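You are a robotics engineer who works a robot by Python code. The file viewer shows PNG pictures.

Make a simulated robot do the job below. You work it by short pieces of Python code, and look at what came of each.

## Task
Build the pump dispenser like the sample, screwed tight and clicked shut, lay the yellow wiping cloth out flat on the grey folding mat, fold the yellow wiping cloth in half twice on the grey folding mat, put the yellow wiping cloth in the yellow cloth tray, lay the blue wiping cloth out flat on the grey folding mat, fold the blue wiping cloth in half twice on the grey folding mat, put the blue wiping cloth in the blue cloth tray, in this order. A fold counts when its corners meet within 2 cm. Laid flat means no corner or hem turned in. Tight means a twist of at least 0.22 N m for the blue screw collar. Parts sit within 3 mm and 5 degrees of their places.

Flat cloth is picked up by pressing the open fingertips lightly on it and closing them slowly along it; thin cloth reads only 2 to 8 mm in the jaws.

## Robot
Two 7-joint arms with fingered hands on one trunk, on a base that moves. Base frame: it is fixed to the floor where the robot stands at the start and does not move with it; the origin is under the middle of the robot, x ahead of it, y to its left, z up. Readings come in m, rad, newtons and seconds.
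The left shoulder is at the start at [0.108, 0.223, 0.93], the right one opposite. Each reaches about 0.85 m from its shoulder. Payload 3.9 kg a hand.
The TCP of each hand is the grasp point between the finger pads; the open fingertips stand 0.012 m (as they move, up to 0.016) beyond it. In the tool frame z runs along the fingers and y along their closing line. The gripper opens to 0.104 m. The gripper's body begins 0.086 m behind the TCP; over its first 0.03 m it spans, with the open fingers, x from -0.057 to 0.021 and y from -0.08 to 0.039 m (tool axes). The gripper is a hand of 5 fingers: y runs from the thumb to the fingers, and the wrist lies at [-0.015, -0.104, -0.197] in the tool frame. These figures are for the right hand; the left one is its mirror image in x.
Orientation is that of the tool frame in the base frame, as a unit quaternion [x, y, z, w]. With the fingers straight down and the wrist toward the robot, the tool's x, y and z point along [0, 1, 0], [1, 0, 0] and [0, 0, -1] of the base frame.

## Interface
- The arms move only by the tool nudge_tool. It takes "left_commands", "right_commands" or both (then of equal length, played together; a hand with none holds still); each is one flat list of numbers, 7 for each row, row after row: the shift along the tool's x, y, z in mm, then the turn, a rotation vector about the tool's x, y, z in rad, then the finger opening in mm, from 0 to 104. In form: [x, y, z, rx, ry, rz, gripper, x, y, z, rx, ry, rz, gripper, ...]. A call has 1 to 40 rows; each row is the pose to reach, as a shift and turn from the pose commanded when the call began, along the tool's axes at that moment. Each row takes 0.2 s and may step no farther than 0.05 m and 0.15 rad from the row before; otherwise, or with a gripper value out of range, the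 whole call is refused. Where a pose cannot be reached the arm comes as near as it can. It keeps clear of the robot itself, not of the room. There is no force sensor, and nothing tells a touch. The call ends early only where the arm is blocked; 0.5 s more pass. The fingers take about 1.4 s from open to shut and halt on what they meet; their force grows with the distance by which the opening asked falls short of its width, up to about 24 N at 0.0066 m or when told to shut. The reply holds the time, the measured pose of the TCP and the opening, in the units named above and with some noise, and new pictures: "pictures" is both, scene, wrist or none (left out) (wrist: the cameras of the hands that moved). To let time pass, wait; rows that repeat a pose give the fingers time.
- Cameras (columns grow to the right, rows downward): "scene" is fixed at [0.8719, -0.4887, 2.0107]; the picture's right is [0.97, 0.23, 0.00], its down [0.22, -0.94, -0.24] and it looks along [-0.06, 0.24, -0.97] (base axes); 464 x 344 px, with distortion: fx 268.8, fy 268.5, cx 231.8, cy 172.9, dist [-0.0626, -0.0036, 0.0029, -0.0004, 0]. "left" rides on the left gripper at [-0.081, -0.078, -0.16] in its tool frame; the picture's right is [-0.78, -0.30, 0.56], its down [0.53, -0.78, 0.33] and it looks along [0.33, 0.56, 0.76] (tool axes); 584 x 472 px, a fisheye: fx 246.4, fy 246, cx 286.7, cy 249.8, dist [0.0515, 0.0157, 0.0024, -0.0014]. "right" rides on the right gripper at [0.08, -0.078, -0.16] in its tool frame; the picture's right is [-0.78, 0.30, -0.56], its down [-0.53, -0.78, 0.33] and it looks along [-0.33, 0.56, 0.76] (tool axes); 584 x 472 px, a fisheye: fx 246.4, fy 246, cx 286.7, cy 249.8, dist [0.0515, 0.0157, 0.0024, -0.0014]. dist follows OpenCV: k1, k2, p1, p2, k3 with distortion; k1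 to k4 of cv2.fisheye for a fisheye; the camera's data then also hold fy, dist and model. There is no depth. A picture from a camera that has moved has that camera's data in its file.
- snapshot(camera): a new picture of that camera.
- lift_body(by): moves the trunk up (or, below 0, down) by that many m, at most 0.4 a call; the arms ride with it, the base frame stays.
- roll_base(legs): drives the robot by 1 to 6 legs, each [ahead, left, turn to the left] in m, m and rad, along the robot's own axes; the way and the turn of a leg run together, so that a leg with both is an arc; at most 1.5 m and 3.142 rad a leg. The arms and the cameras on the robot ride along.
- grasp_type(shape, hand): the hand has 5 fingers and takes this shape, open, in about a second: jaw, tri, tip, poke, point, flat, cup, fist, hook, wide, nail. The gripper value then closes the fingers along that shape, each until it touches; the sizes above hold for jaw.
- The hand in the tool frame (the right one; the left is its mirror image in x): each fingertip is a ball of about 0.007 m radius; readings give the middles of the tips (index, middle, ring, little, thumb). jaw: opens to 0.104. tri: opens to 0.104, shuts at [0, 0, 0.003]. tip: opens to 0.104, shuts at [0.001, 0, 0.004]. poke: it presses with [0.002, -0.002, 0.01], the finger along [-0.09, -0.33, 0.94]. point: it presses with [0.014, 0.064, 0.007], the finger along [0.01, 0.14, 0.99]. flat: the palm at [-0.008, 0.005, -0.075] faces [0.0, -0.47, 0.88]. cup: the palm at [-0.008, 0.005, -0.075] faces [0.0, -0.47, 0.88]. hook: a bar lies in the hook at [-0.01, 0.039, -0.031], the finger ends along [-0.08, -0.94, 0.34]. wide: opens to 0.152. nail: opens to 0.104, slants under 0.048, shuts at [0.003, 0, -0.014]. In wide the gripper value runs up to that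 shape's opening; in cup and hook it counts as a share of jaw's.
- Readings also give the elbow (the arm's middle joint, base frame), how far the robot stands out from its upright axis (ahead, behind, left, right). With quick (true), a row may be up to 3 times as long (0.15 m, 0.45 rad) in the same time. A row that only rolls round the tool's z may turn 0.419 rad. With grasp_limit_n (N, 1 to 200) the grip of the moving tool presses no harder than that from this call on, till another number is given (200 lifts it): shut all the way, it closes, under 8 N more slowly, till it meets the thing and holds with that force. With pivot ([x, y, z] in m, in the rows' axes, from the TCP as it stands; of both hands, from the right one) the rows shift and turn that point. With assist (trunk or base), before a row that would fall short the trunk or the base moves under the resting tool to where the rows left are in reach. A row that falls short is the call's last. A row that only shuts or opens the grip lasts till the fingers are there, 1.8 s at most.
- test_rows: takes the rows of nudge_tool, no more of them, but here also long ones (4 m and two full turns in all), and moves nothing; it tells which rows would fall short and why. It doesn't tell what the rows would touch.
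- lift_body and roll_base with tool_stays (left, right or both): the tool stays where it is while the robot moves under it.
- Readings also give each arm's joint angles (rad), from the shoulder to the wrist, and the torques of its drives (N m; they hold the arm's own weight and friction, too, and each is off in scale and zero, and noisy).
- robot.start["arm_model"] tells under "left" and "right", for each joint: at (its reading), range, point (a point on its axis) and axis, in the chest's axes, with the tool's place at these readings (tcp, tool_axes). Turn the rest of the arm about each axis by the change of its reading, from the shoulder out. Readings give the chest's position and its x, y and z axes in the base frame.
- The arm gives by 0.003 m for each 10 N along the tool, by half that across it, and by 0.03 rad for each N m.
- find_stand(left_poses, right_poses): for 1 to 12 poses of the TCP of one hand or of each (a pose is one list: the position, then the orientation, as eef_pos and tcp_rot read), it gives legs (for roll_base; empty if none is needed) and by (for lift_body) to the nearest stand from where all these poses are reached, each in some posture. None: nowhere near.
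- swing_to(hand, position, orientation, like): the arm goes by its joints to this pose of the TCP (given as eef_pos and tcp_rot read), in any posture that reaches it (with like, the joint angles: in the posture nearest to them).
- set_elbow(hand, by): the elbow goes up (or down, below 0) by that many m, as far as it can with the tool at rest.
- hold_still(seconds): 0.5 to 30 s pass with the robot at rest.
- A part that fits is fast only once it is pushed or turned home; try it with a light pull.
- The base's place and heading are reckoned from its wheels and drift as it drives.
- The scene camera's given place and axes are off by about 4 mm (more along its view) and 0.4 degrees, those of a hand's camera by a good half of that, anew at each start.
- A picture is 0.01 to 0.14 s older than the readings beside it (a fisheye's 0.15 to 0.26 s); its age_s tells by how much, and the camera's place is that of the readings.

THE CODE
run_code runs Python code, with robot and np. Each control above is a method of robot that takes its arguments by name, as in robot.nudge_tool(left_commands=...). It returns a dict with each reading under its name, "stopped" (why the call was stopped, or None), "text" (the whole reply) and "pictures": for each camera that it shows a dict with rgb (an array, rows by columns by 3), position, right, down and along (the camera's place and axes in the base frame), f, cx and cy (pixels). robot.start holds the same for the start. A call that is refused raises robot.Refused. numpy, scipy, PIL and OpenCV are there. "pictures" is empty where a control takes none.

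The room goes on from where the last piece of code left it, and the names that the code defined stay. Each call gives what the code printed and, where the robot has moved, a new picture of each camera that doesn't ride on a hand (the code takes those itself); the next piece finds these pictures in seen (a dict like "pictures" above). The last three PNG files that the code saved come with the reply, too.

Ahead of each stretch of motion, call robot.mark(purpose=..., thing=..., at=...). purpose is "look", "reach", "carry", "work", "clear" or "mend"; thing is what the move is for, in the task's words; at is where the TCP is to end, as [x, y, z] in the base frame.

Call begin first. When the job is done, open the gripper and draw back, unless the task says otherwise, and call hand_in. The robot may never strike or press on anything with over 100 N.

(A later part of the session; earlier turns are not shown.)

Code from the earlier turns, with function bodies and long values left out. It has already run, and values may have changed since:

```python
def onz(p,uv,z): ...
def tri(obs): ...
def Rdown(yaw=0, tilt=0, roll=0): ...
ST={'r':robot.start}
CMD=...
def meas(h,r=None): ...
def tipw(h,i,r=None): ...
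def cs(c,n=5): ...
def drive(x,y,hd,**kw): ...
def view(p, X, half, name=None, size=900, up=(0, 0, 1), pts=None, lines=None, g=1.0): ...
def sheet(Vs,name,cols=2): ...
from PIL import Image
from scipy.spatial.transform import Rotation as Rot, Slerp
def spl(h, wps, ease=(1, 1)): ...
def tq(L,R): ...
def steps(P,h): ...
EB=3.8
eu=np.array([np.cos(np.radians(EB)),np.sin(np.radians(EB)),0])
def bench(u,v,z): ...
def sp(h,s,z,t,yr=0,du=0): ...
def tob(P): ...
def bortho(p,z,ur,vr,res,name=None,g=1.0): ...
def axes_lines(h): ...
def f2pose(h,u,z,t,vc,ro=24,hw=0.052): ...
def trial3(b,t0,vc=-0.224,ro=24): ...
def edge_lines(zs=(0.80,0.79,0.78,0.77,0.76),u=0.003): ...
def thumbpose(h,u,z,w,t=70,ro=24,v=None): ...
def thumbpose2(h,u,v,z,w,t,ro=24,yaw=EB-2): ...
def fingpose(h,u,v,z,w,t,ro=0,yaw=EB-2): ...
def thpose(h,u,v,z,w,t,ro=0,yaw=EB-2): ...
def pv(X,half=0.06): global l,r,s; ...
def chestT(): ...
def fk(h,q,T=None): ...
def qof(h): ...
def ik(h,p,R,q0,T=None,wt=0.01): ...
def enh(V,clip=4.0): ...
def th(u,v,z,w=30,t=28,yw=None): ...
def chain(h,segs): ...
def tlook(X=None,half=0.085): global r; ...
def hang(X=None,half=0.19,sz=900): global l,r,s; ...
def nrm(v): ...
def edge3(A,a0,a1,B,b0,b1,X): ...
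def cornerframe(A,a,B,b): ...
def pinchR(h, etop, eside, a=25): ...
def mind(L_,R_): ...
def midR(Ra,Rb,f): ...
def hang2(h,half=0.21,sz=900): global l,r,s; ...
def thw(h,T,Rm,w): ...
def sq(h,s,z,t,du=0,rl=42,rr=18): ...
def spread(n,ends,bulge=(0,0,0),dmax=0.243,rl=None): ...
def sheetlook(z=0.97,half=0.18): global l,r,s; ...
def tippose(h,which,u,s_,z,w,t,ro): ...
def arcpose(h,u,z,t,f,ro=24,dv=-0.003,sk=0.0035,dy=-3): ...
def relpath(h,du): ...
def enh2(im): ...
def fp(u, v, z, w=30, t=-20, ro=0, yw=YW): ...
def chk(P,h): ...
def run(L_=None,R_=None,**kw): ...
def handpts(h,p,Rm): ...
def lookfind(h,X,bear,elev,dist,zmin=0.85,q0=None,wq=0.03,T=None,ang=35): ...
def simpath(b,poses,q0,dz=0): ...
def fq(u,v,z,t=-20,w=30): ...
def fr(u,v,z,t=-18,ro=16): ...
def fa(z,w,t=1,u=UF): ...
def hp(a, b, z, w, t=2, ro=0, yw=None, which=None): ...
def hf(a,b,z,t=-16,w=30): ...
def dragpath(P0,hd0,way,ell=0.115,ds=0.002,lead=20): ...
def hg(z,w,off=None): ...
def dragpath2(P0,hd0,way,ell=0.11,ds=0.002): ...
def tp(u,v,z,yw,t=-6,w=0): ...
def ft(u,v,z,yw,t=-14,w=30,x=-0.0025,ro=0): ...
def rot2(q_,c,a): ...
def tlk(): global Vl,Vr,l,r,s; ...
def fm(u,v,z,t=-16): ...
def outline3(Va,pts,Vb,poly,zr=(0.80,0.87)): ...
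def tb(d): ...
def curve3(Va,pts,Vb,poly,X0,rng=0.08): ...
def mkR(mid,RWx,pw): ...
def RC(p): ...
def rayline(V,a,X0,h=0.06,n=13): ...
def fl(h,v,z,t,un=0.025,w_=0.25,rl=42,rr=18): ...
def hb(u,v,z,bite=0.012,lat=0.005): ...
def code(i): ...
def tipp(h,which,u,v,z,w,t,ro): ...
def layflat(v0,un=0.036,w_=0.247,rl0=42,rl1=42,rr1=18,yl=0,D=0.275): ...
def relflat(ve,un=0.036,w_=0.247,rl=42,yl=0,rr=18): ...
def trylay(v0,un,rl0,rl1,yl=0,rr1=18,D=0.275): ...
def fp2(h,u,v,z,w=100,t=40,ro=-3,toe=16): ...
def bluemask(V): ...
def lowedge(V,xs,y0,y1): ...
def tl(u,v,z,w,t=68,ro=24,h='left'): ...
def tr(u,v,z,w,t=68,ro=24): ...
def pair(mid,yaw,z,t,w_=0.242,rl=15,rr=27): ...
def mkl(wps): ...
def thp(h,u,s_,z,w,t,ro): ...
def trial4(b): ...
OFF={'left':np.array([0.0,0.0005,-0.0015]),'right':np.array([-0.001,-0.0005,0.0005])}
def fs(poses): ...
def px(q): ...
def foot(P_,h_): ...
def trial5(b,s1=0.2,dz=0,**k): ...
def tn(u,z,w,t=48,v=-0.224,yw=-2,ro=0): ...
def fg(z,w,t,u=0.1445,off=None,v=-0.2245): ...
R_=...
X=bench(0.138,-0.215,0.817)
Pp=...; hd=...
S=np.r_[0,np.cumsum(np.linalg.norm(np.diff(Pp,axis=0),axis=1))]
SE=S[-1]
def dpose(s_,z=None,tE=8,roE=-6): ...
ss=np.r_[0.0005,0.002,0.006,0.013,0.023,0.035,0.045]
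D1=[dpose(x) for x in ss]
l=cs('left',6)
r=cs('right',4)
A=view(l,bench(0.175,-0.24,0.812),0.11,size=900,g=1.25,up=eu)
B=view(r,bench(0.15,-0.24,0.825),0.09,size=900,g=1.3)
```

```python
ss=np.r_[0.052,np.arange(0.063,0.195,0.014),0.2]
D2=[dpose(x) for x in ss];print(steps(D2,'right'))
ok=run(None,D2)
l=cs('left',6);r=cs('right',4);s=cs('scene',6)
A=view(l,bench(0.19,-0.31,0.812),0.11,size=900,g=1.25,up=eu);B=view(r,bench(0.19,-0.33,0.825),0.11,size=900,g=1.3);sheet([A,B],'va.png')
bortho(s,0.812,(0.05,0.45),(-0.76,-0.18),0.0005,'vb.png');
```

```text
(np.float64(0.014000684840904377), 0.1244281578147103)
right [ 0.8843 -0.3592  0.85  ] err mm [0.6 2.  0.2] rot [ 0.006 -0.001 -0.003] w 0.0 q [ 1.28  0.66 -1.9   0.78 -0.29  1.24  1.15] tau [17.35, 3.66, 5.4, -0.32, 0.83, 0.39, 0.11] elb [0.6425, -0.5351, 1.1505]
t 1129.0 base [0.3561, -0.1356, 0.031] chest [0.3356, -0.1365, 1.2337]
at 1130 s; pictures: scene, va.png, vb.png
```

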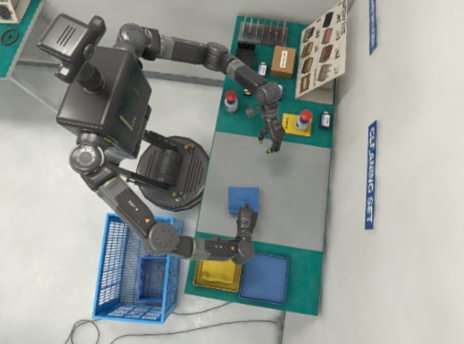

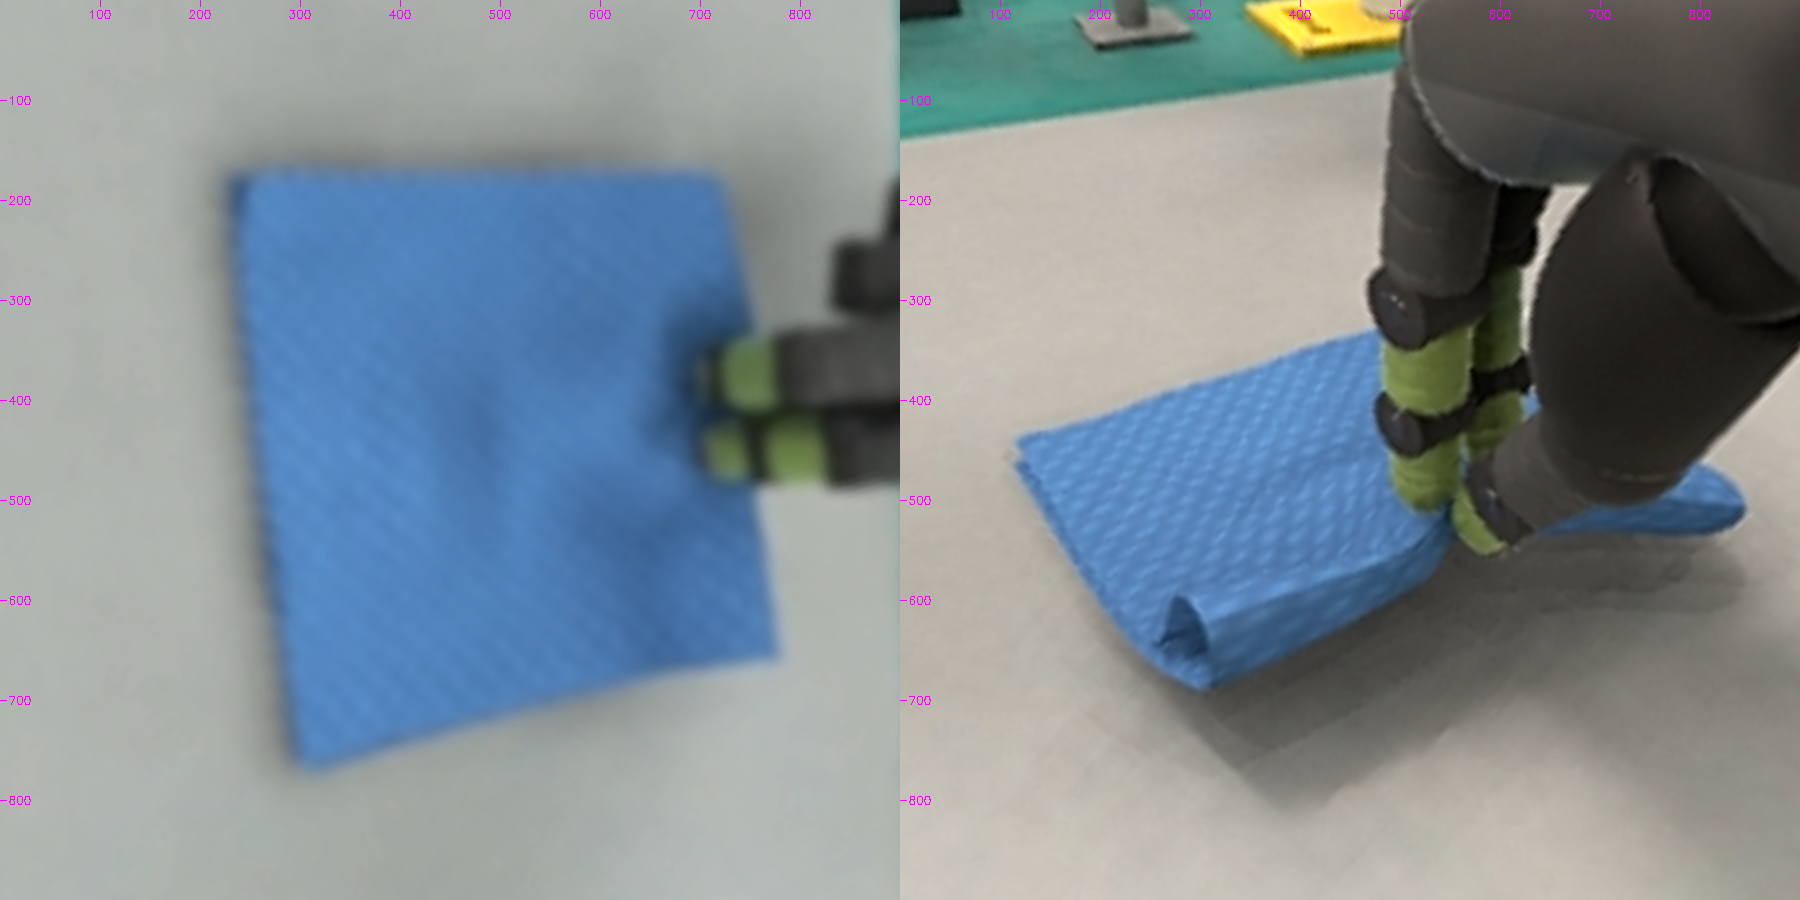

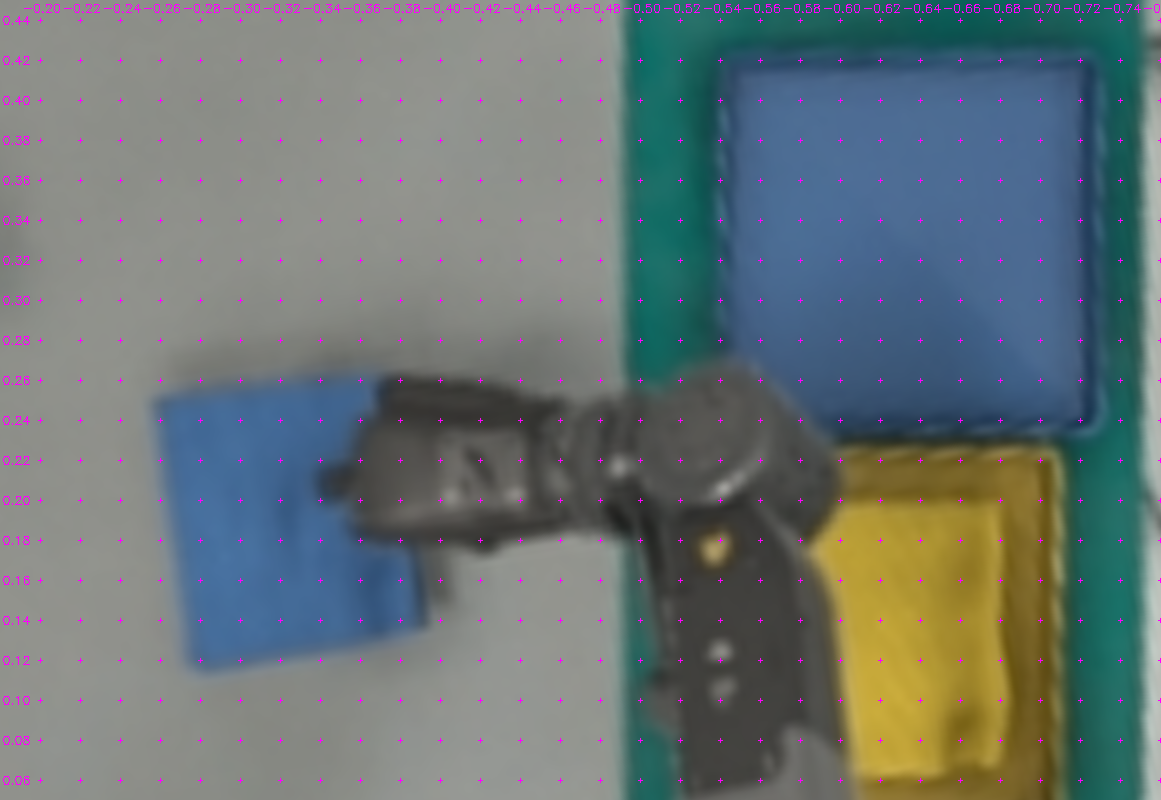

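```python
before={h:meas(h) for h in ('left','right')}
r_=drive(0.55,-0.138,27,tool_stays='both')
print(r_['stopped'],ST['r']['stands out'])
for h in before: print(h,np.round((meas(h)[0]-before[h][0])*1000,1),np.round(Rot.from_matrix(meas(h)[1]@before[h][1].T).as_rotvec(),3))
l=cs('left',4);r=cs('right',4);s=cs('scene',6)
Image.fromarray(np.hstack([bortho(p,0.812,(0.05,0.45),(-0.76,-0.18),0.0007) for p in (s,l)])).save('va.png')
ss=np.r_[0.204,0.213,np.arange(0.226,SE-0.02,0.015),SE-0.012,SE-0.004,SE]
D3=[dpose(x) for x in ss];print(len(D3),steps(D3,'right'),tq(None,D3)[:300])
```

```text
left [ 0.9015 -0.0926  0.9753] err mm [0. 0. 0.] rot [0. 0. 0.] w 0.0296 q [ 0.9   0.22 -1.06  1.82  1.14 -1.28  0.33] tau [13.77, -2.01, 5.66, 4.02, 0.16, 0.93, 0.1] elb [0.66, 0.234, 1.0397]
right [ 0.8781 -0.3596  0.8493] err mm [0. 0. 0.] rot [0. 0. 0.] w 0.0 q [ 1.12  1.77 -2.08  1.96 -0.2   0.66  0.81] tau [2.19, 6.07, 4.67, 1.73, 0.46, 0.82, 0.09] elb [0.7687, -0.6357, 1.2462]
t 1135.1 base [0.5511, -0.1333, 0.477] chest [0.5241, -0.151, 1.234]
None [0.423, 0.336, 0.341, 0.611]
left [-7.4  1.7 -0.4] [0.007 0.002 0.01 ]
right [-6.2 -0.4 -0.7] [-0.004  0.003  0.015]
27 (np.float64(0.017916247639270383), 0.06880986395711866) every row is in reach
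at 1138 s; pictures: scene, va.png
```

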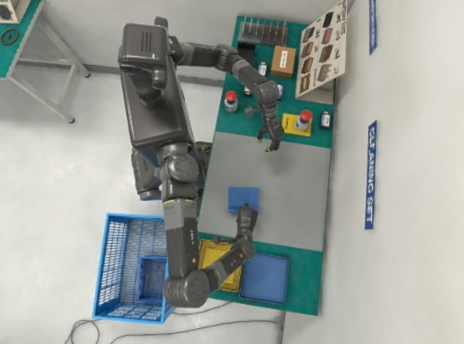

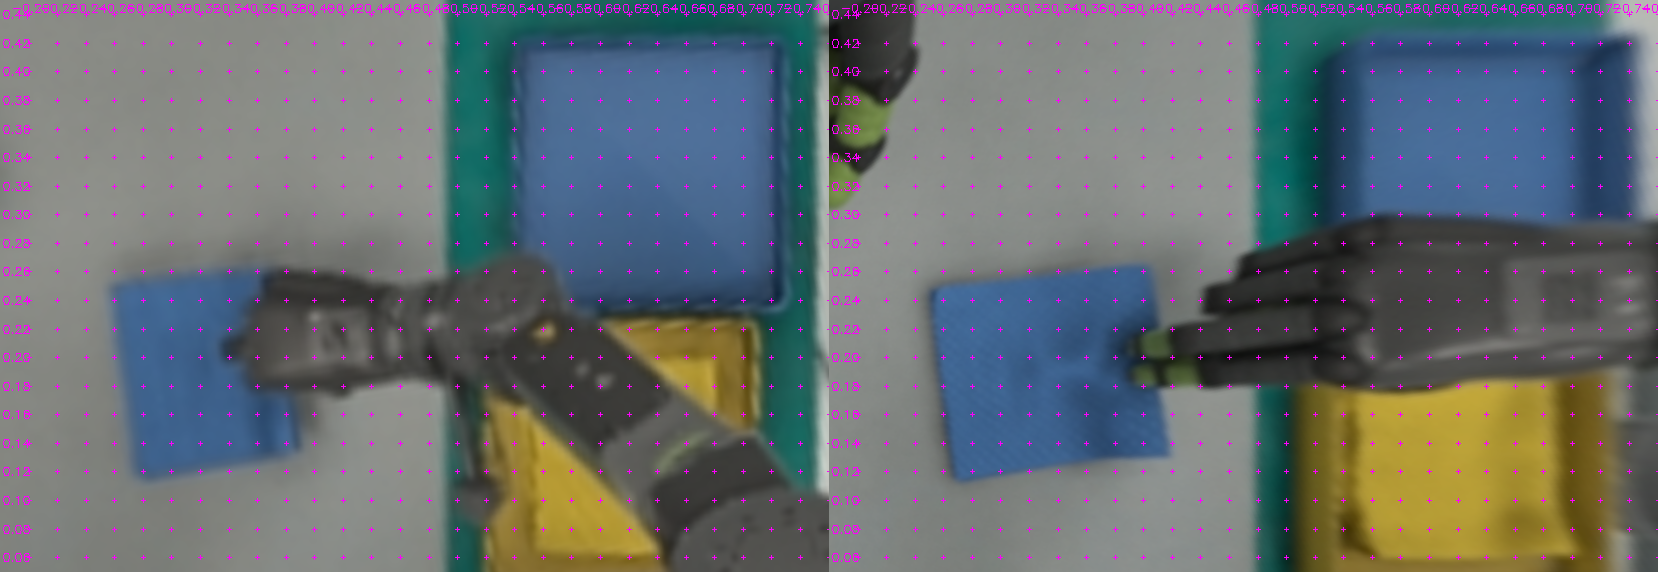

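```python
def zt(s_): return float(np.interp(s_,[0.2,0.26,0.34,SE-0.09,SE-0.03,SE],[0.85,0.852,0.866,0.866,0.85,0.838]))
D3=[dpose(x,zt(x)) for x in ss]
for i in range(4): D3[i][0]=D3[i][0]+np.array([-0.006,0,0])*(1-(i+1)/5)
ok=run(None,D3)
l=cs('left',6);r=cs('right',4);s=cs('scene',6)
Image.fromarray(np.hstack([bortho(p,0.812,(0.18,0.47),(-0.77,-0.48),0.00047,g=1.15) for p in (s,l,r)])).save('va.png')
A=view(l,bench(0.33,-0.61,0.812),0.12,size=900,g=1.3);B=view(r,bench(0.32,-0.63,0.815),0.12,size=900,g=1.3);sheet([A,B],'vb.png')
```

```text
right [ 1.0381 -0.6591  0.8397] err mm [1.6 0.5 0.7] rot [-0.001 -0.005  0.004] w 0.0 q [ 0.68  1.37 -1.92  0.42  0.19  1.58  0.57] tau [4.56, 15.69, 2.31, -3.57, 0.5, 0.67, 0.13] elb [0.847, -0.5891, 1.1653]
t 1144.6 base [0.5511, -0.1333, 0.477] chest [0.5259, -0.1517, 1.2349]
at 1145 s; pictures: scene, va.png, vb.png
```

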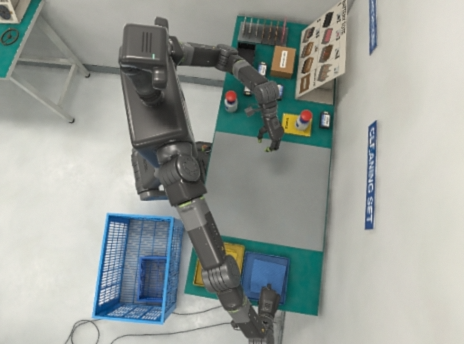

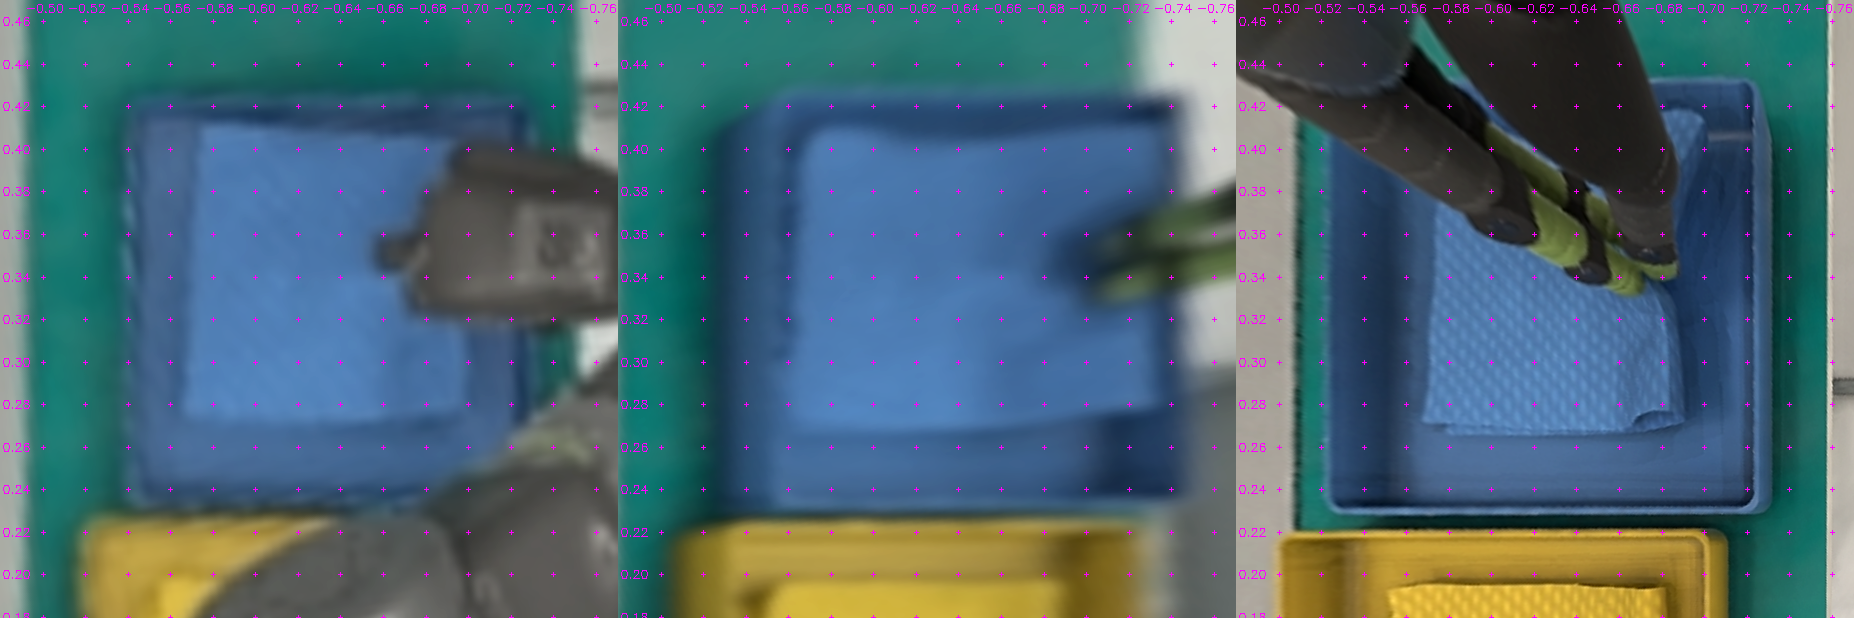

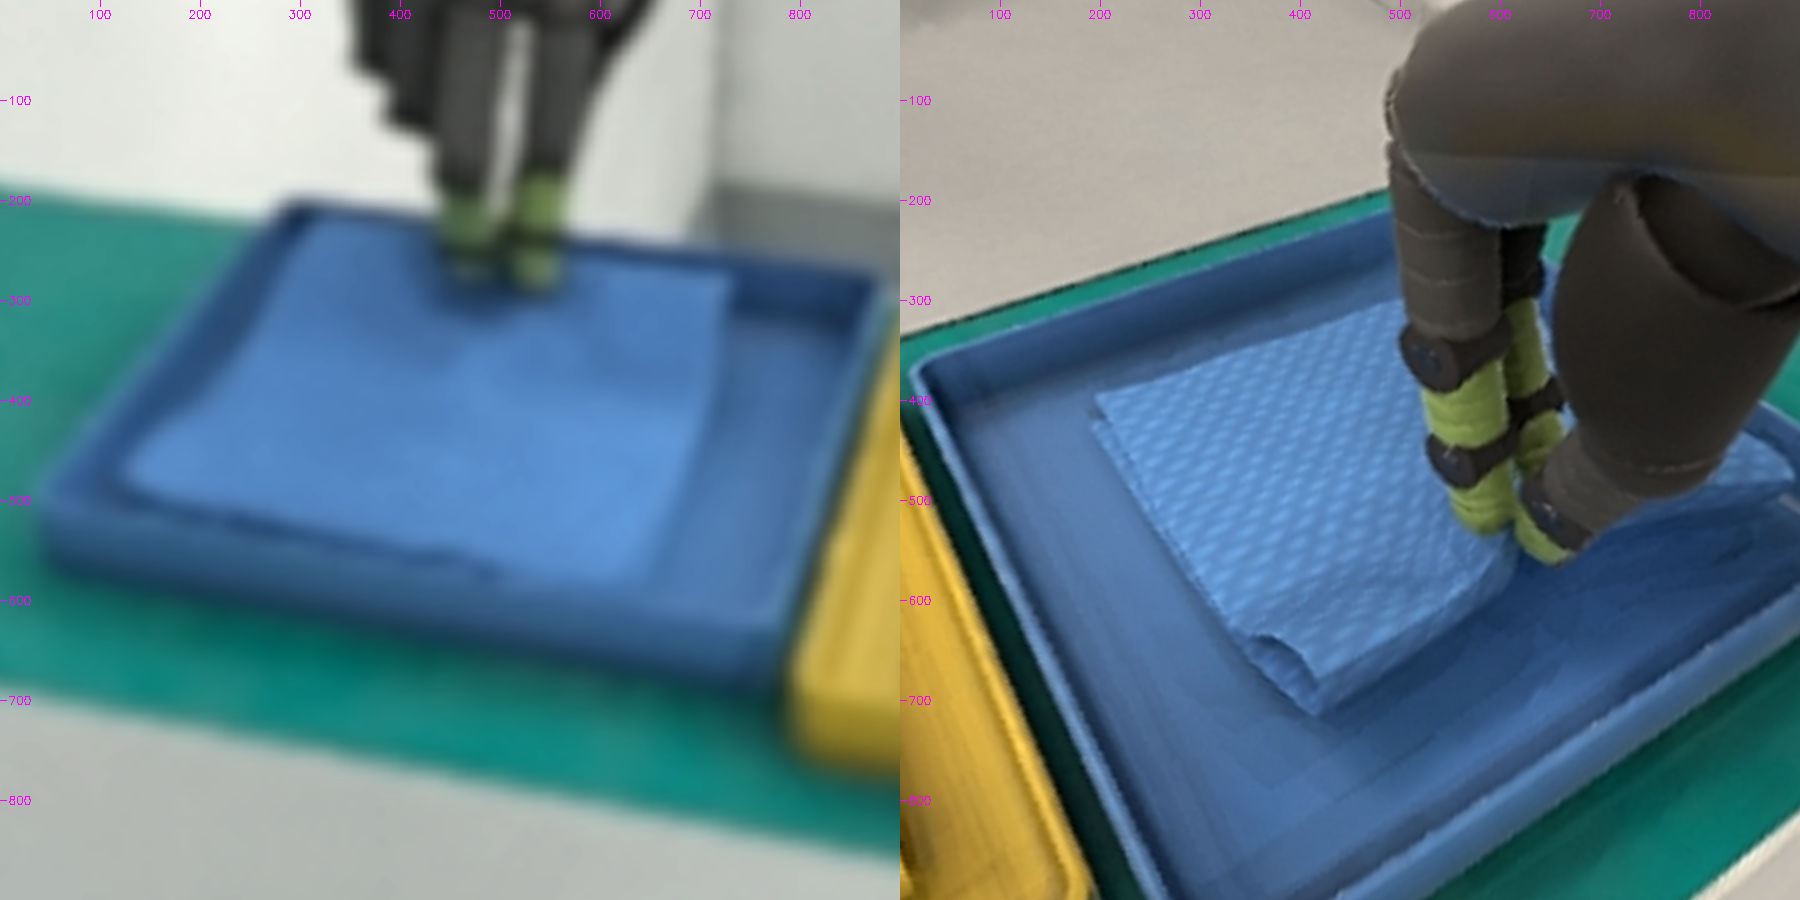

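```python
y0=np.degrees(np.arctan2(CMD['right'][1][1,1],CMD['right'][1][0,1]))-EB;print(y0)
def tp2(u,v,z,yw,t,ro,w): return [bench(u,v,z)+OFF['right'],Rdown(EB+yw,t,ro),w]
R_=spl('right',[(*tp2(0.3295,-0.684,0.8245,y0-1,4,-6,0),3)])
R_+=[tp2(0.3295,-0.684,0.8245,y0-1,4,-6,w) for w in (10,20,25)]
sv=CMD['right'];CMD['right']=R_[-1]
R_+=spl('right',[(*tp2(0.330,-0.683,0.85,y0-3,2,-6,28),2),(*tp2(0.365,-0.645,0.885,y0-16,-5,-5,34),4),(*tp2(0.42,-0.585,0.89,55,-10,-4,40),5)]);CMD['right']=sv
robot.mark(purpose='clear',thing='blue wiping cloth in the blue cloth tray',at=[float(x) for x in R_[-1][0]])
ok=run(None,R_)
l=cs('left',6);r=cs('right',10);s=cs('scene',8)
Image.fromarray(np.hstack([bortho(p,0.812,(0.18,0.47),(-0.77,-0.48),0.00032,g=1.2) for p in (s,r)])).save('va.png')
C2=bench(0.405,-0.572,0.81)
V1=view(r,C2,0.04,size=900,g=1.5);B=view(r,bench(0.335,-0.635,0.815),0.12,size=900,g=1.3,up=eu);sheet([V1,B],'vb.png');r1=r;print(tob(r['position']))
```

```text
85.79196361235594
right [ 1.119  -0.5575  0.8905] err mm [ 0.2 -0.6 -0.5] rot [-0.001 -0.006  0.002] w 0.039 q [ 0.88  1.65 -1.39  1.31 -0.9   0.81  1.9 ] tau [5.2, 11.75, 6.63, -1.21, 0.48, -0.3, 0.05] elb [0.8106, -0.6188, 1.2414]
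t 1149.6 base [0.5511, -0.1334, 0.477] chest [0.526, -0.1512, 1.2349]
[ 0.3157 -0.5731  1.0559]
at 1150 s; pictures: scene, va.png, vb.png
```

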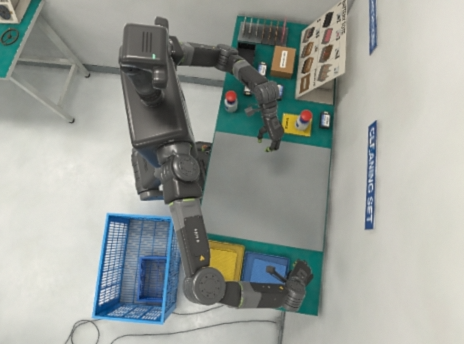

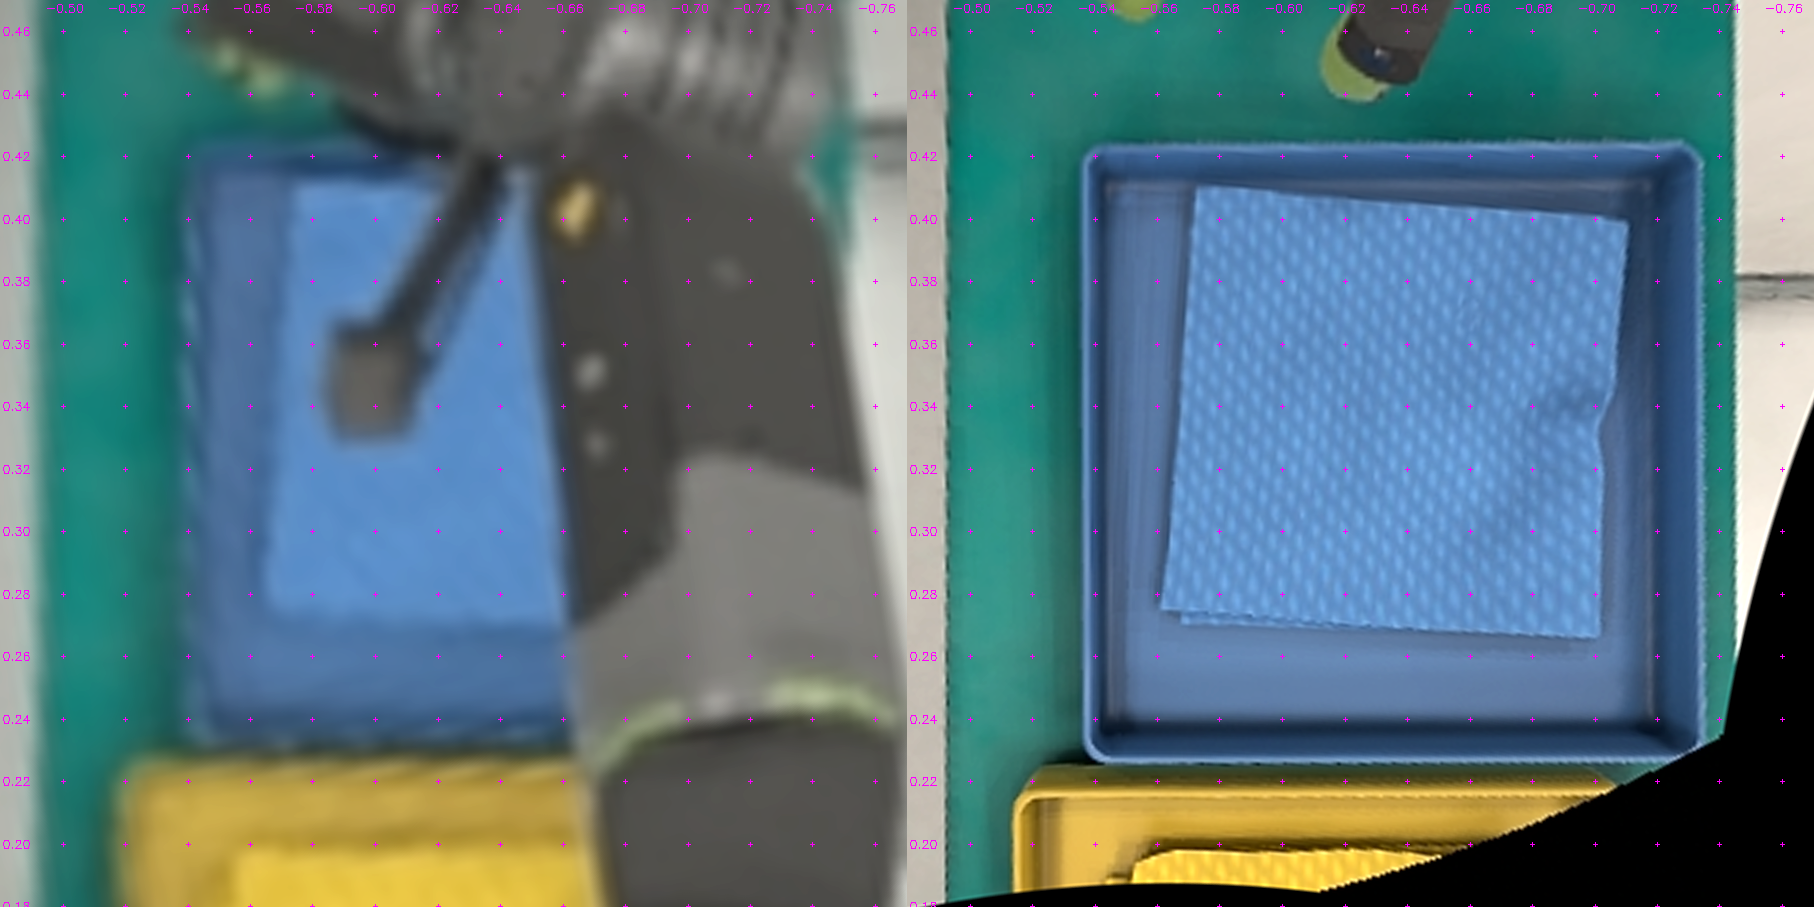

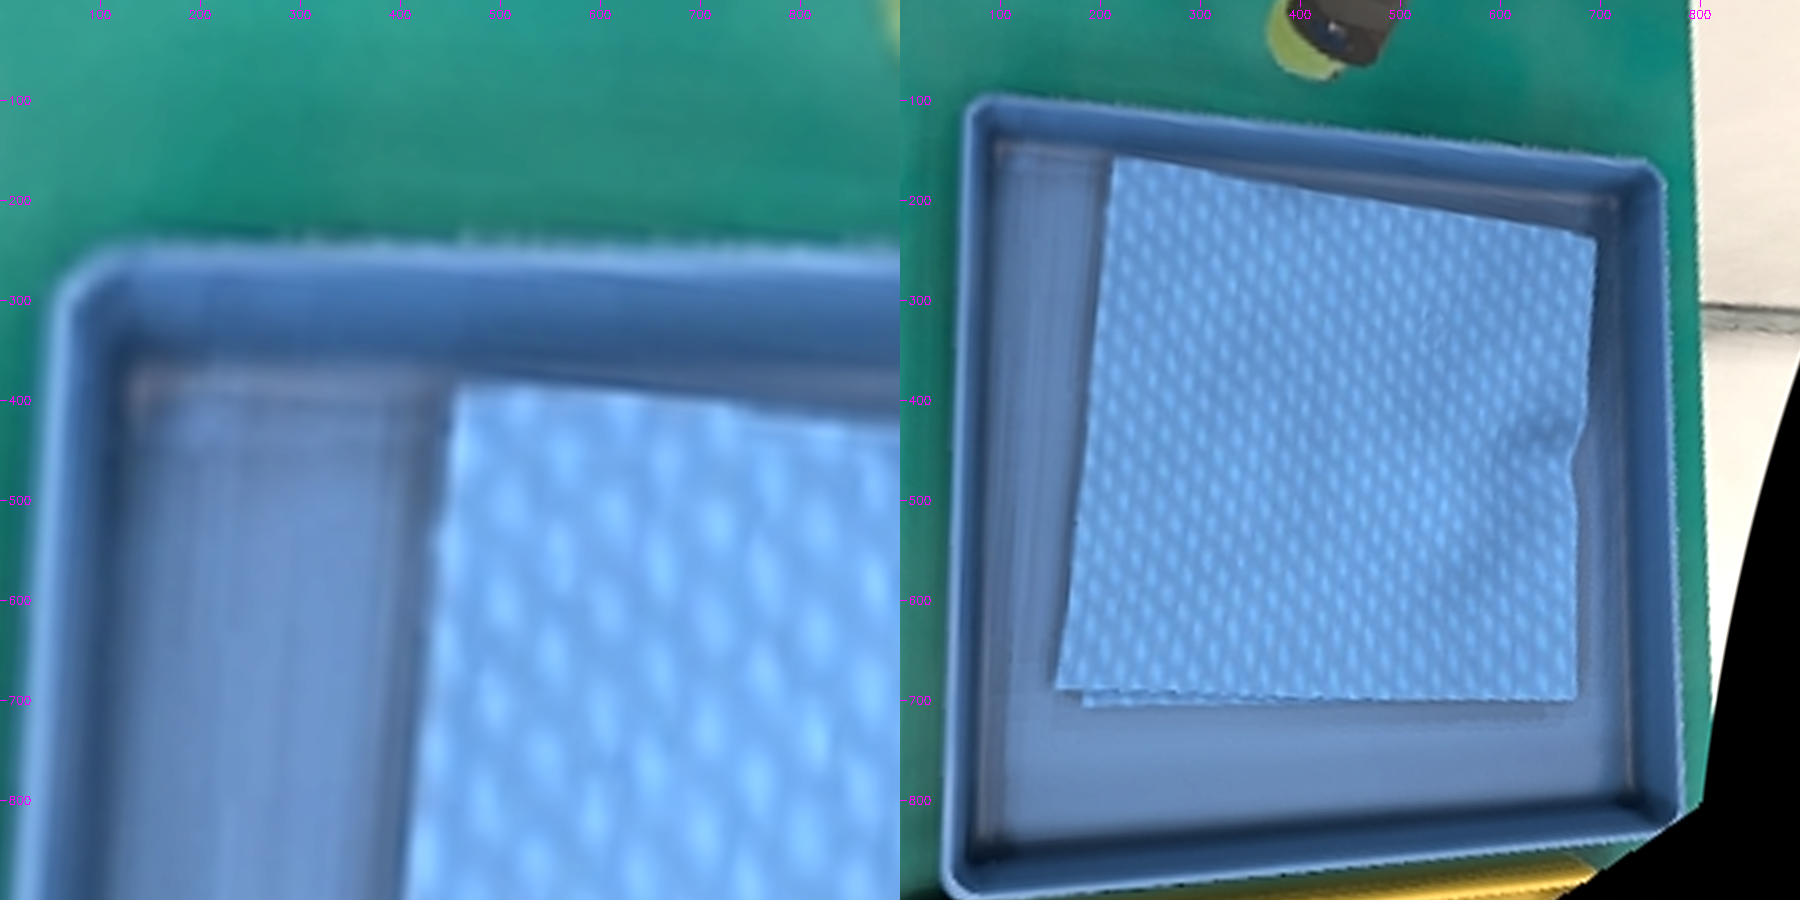

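```python
R_=spl('right',[(*tp2(0.465,-0.535,0.892,20,0,-5,50),6),(*tp2(0.485,-0.485,0.872,-18,12,-8,60),6)])
robot.mark(purpose='look',thing='corners of the folded blue wiping cloth',at=[float(x) for x in R_[-1][0]])
ok=run(None,R_)
r=cs('right',16);s=cs('scene',10)
V2=view(r,C2,0.035,size=900,g=1.5);B=view(r,bench(0.335,-0.60,0.812),0.11,size=900,g=1.4);sheet([V2,B],'vb.png');print(tob(r['position']))
bortho(s,0.814,(0.0,0.47),(-0.77,-0.48),0.0005,'va.png',g=1.15);
```

```text
right [ 1.1781 -0.4542  0.8733] err mm [ 1.  -1.4  0.3] rot [-0.002 -0.004 -0.002] w 0.0589 q [-1.    2.22 -0.07  1.78  0.34 -0.79  2.44] tau [11.46, 6.74, 3.16, -1.61, -0.37, -0.85, 0.14] elb [0.9402, -0.4774, 1.323]
t 1155.5 base [0.5511, -0.1333, 0.477] chest [0.5268, -0.1498, 1.2342]
[ 0.4156 -0.3537  1.0003]
at 1156 s; pictures: scene, vb.png, va.png
```

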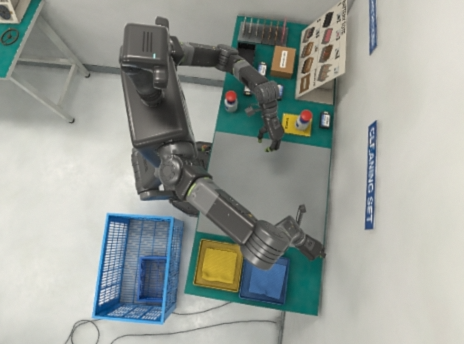

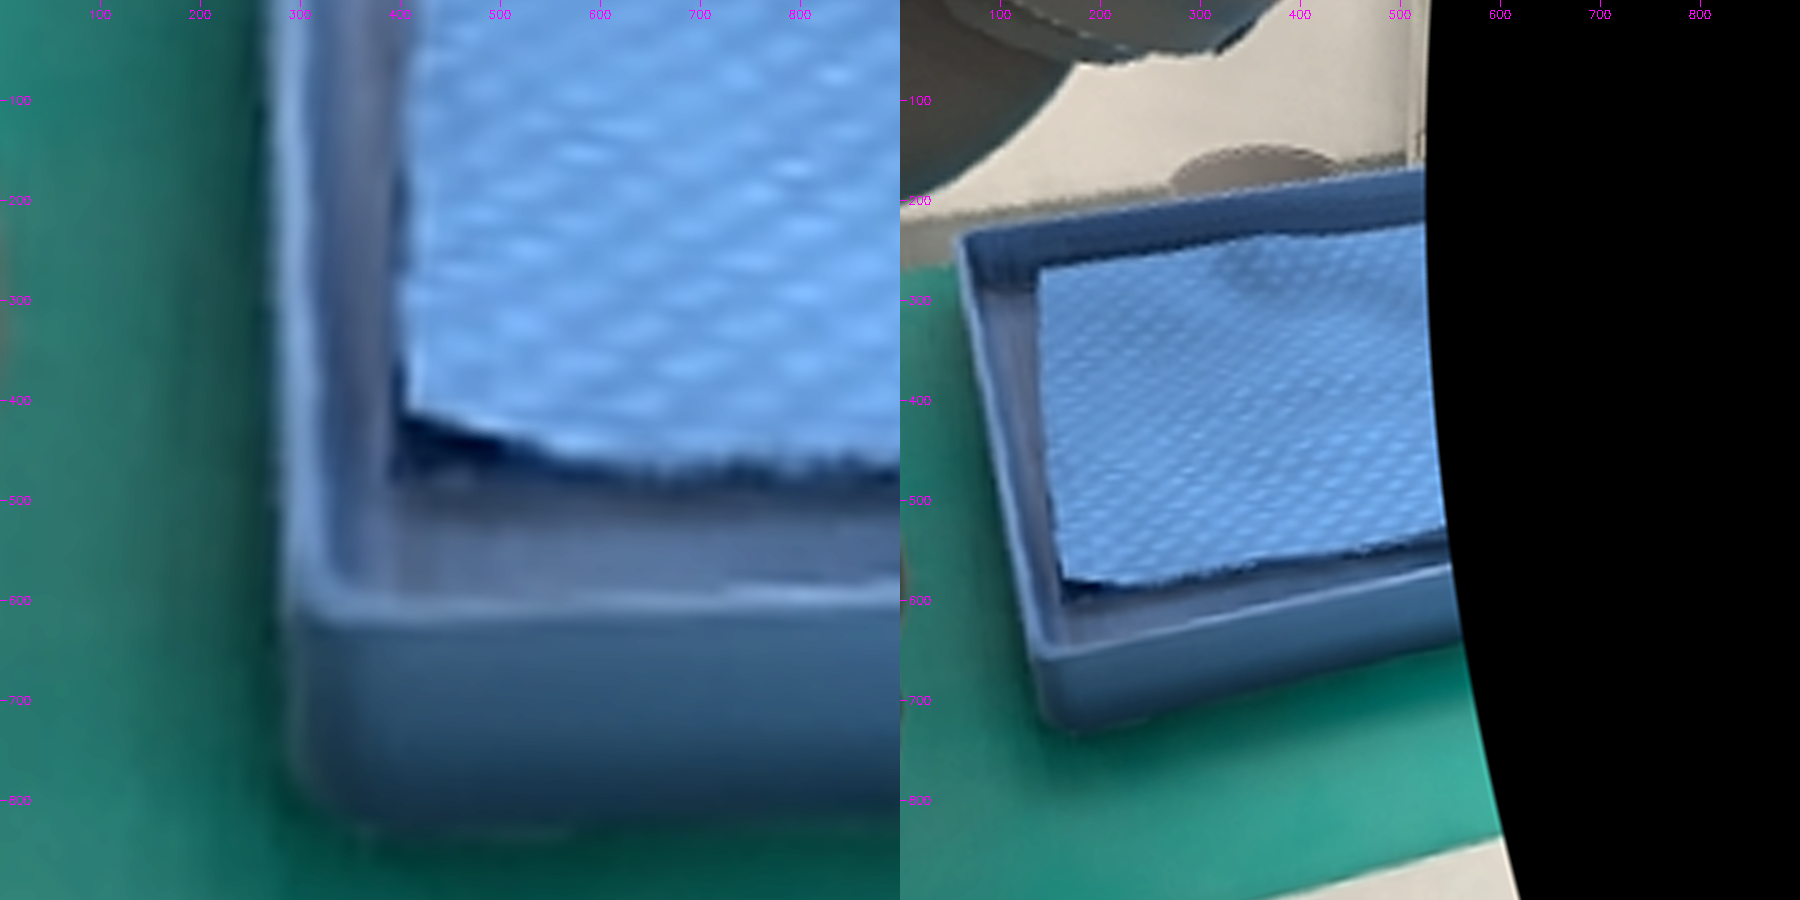

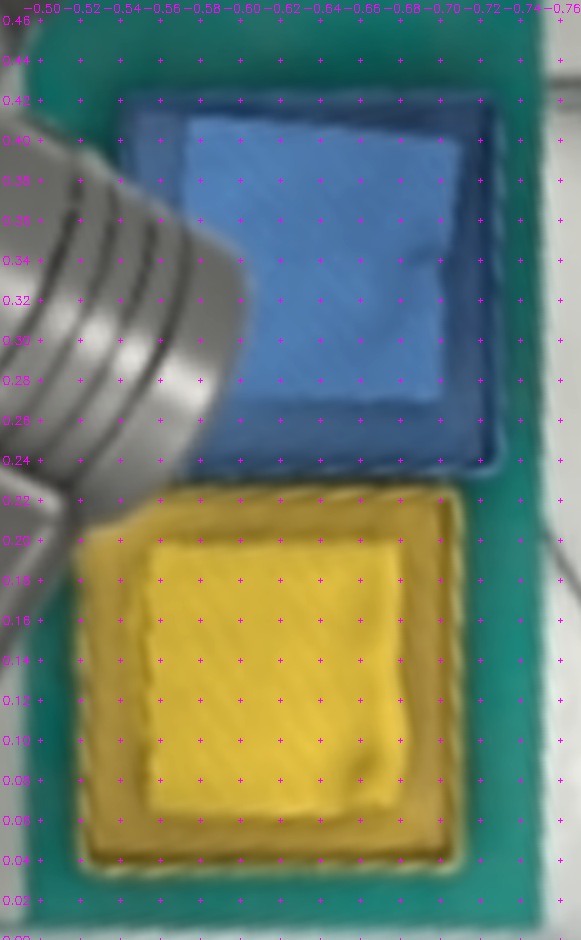

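```python
T,e=tri([(V1,(458,383)),(V2,(408,408))]);print('top',tob(T).round(4),np.round(e,1).tolist())
for z in (0.804,0.806,0.808):
    Bc=onz(V2,(392,480),z);print(z,tob(Bc).round(4),round(float(np.linalg.norm(Bc-T)),4))
Y=view(r1,bench(0.188,-0.552,0.81),0.035,size=800,g=1.2,up=eu)
l=cs('left',16)
Y2=view(l,bench(0.13,-0.59,0.81),0.11,size=800,g=1.15)
sheet([Y,Y2],'va.png')
```

```text
top [ 0.4089 -0.5724  0.8145] [[-2.8, 7.9], [-8.6, -4.2]]
0.804 [ 0.4094 -0.5755  0.804 ] 0.011
0.806 [ 0.4095 -0.5732  0.806 ] 0.0086
0.808 [ 0.4096 -0.571   0.808 ] 0.0067
at 1156 s; pictures: va.png
```

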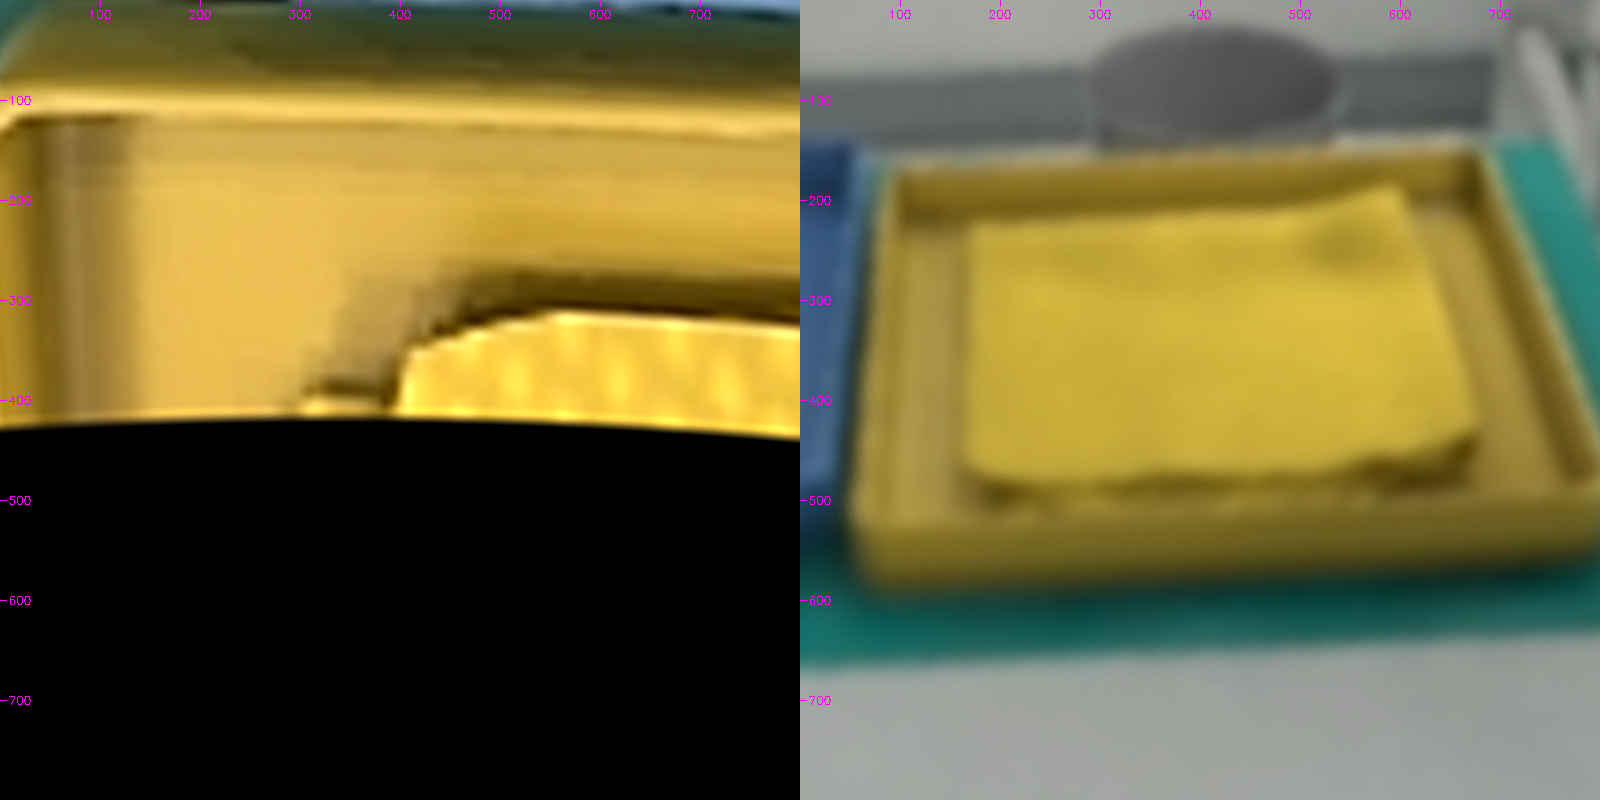

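```python
robot.mark(purpose='clear',thing='blue wiping cloth in the blue cloth tray',at=bench(0.28,-0.47,0.89).tolist())
R_=spl('right',[(*tp2(0.47,-0.482,0.892,-18,12,-8,100),5)])
L_=spl('left',[(CMD['left'][0]+[0,0,0.03],None,100,5)])
ok=run(L_,R_)
drive(0.36,-0.133,27.3)
r=cs('right',16);l=cs('left',10);s=cs('scene',10)
CY=bench(0.186,-0.55,0.81)
Y3=view(r,CY,0.035,size=900,g=1.2);Y4=view(r,bench(0.22,-0.60,0.812),0.17,size=900,g=1.2);sheet([Y3,Y4],'va.png');print(tob(r['position']))
bortho(s,0.814,(0.0,0.47),(-0.77,-0.48),0.0005,'vb.png',g=1.15);
```

```text
left [ 0.9014 -0.0921  1.0049] err mm [-0.1  0.5 -0.4] rot [ 0.002  0.001 -0.   ] w 0.094 q [ 0.95  0.2  -1.03  1.84  1.18 -1.33  0.38] tau [13.32, -2.11, 5.66, 3.53, 0.06, 1.04, 0.05] elb [0.6764, 0.237, 1.0548]
right [ 1.1623 -0.4517  0.8939] err mm [ 0.4 -0.9  0.9] rot [-0.002 -0.004 -0.002] w 0.0972 q [-0.88  2.22 -0.14  1.87  0.35 -0.82  2.41] tau [10.7, 8.83, 3.64, -1.64, -0.25, -0.74, 0.06] elb [0.9302, -0.486, 1.3393]
t 1157.0 base [0.5511, -0.1334, 0.477] chest [0.5267, -0.1497, 1.2342]
left [ 0.7153 -0.0895  1.0037] err mm [0. 0. 0.] rot [0. 0. 0.] w 0.0967 q [ 0.95  0.2  -1.03  1.84  1.18 -1.33  0.38] tau [14.07, -2.25, 5.95, 3.51, 0.14, 0.9, 0.09] elb [0.4884, 0.2387, 1.0545]
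right [ 0.9779 -0.4489  0.8932] err mm [0. 0. 0.] rot [0. 0. 0.] w 0.0972 q [-0.89  2.22 -0.14  1.87  0.35 -0.82  2.41] tau [10.34, 8.08, 3.43, -1.89, -0.3, -0.74, 0.07] elb [0.7423, -0.4871, 1.3418]
t 1159.3 base [0.3644, -0.1361, 0.483] chest [0.3402, -0.1491, 1.2344]
[ 0.2151 -0.3364  1.0203]
at 1159 s; pictures: scene, va.png, vb.png
```

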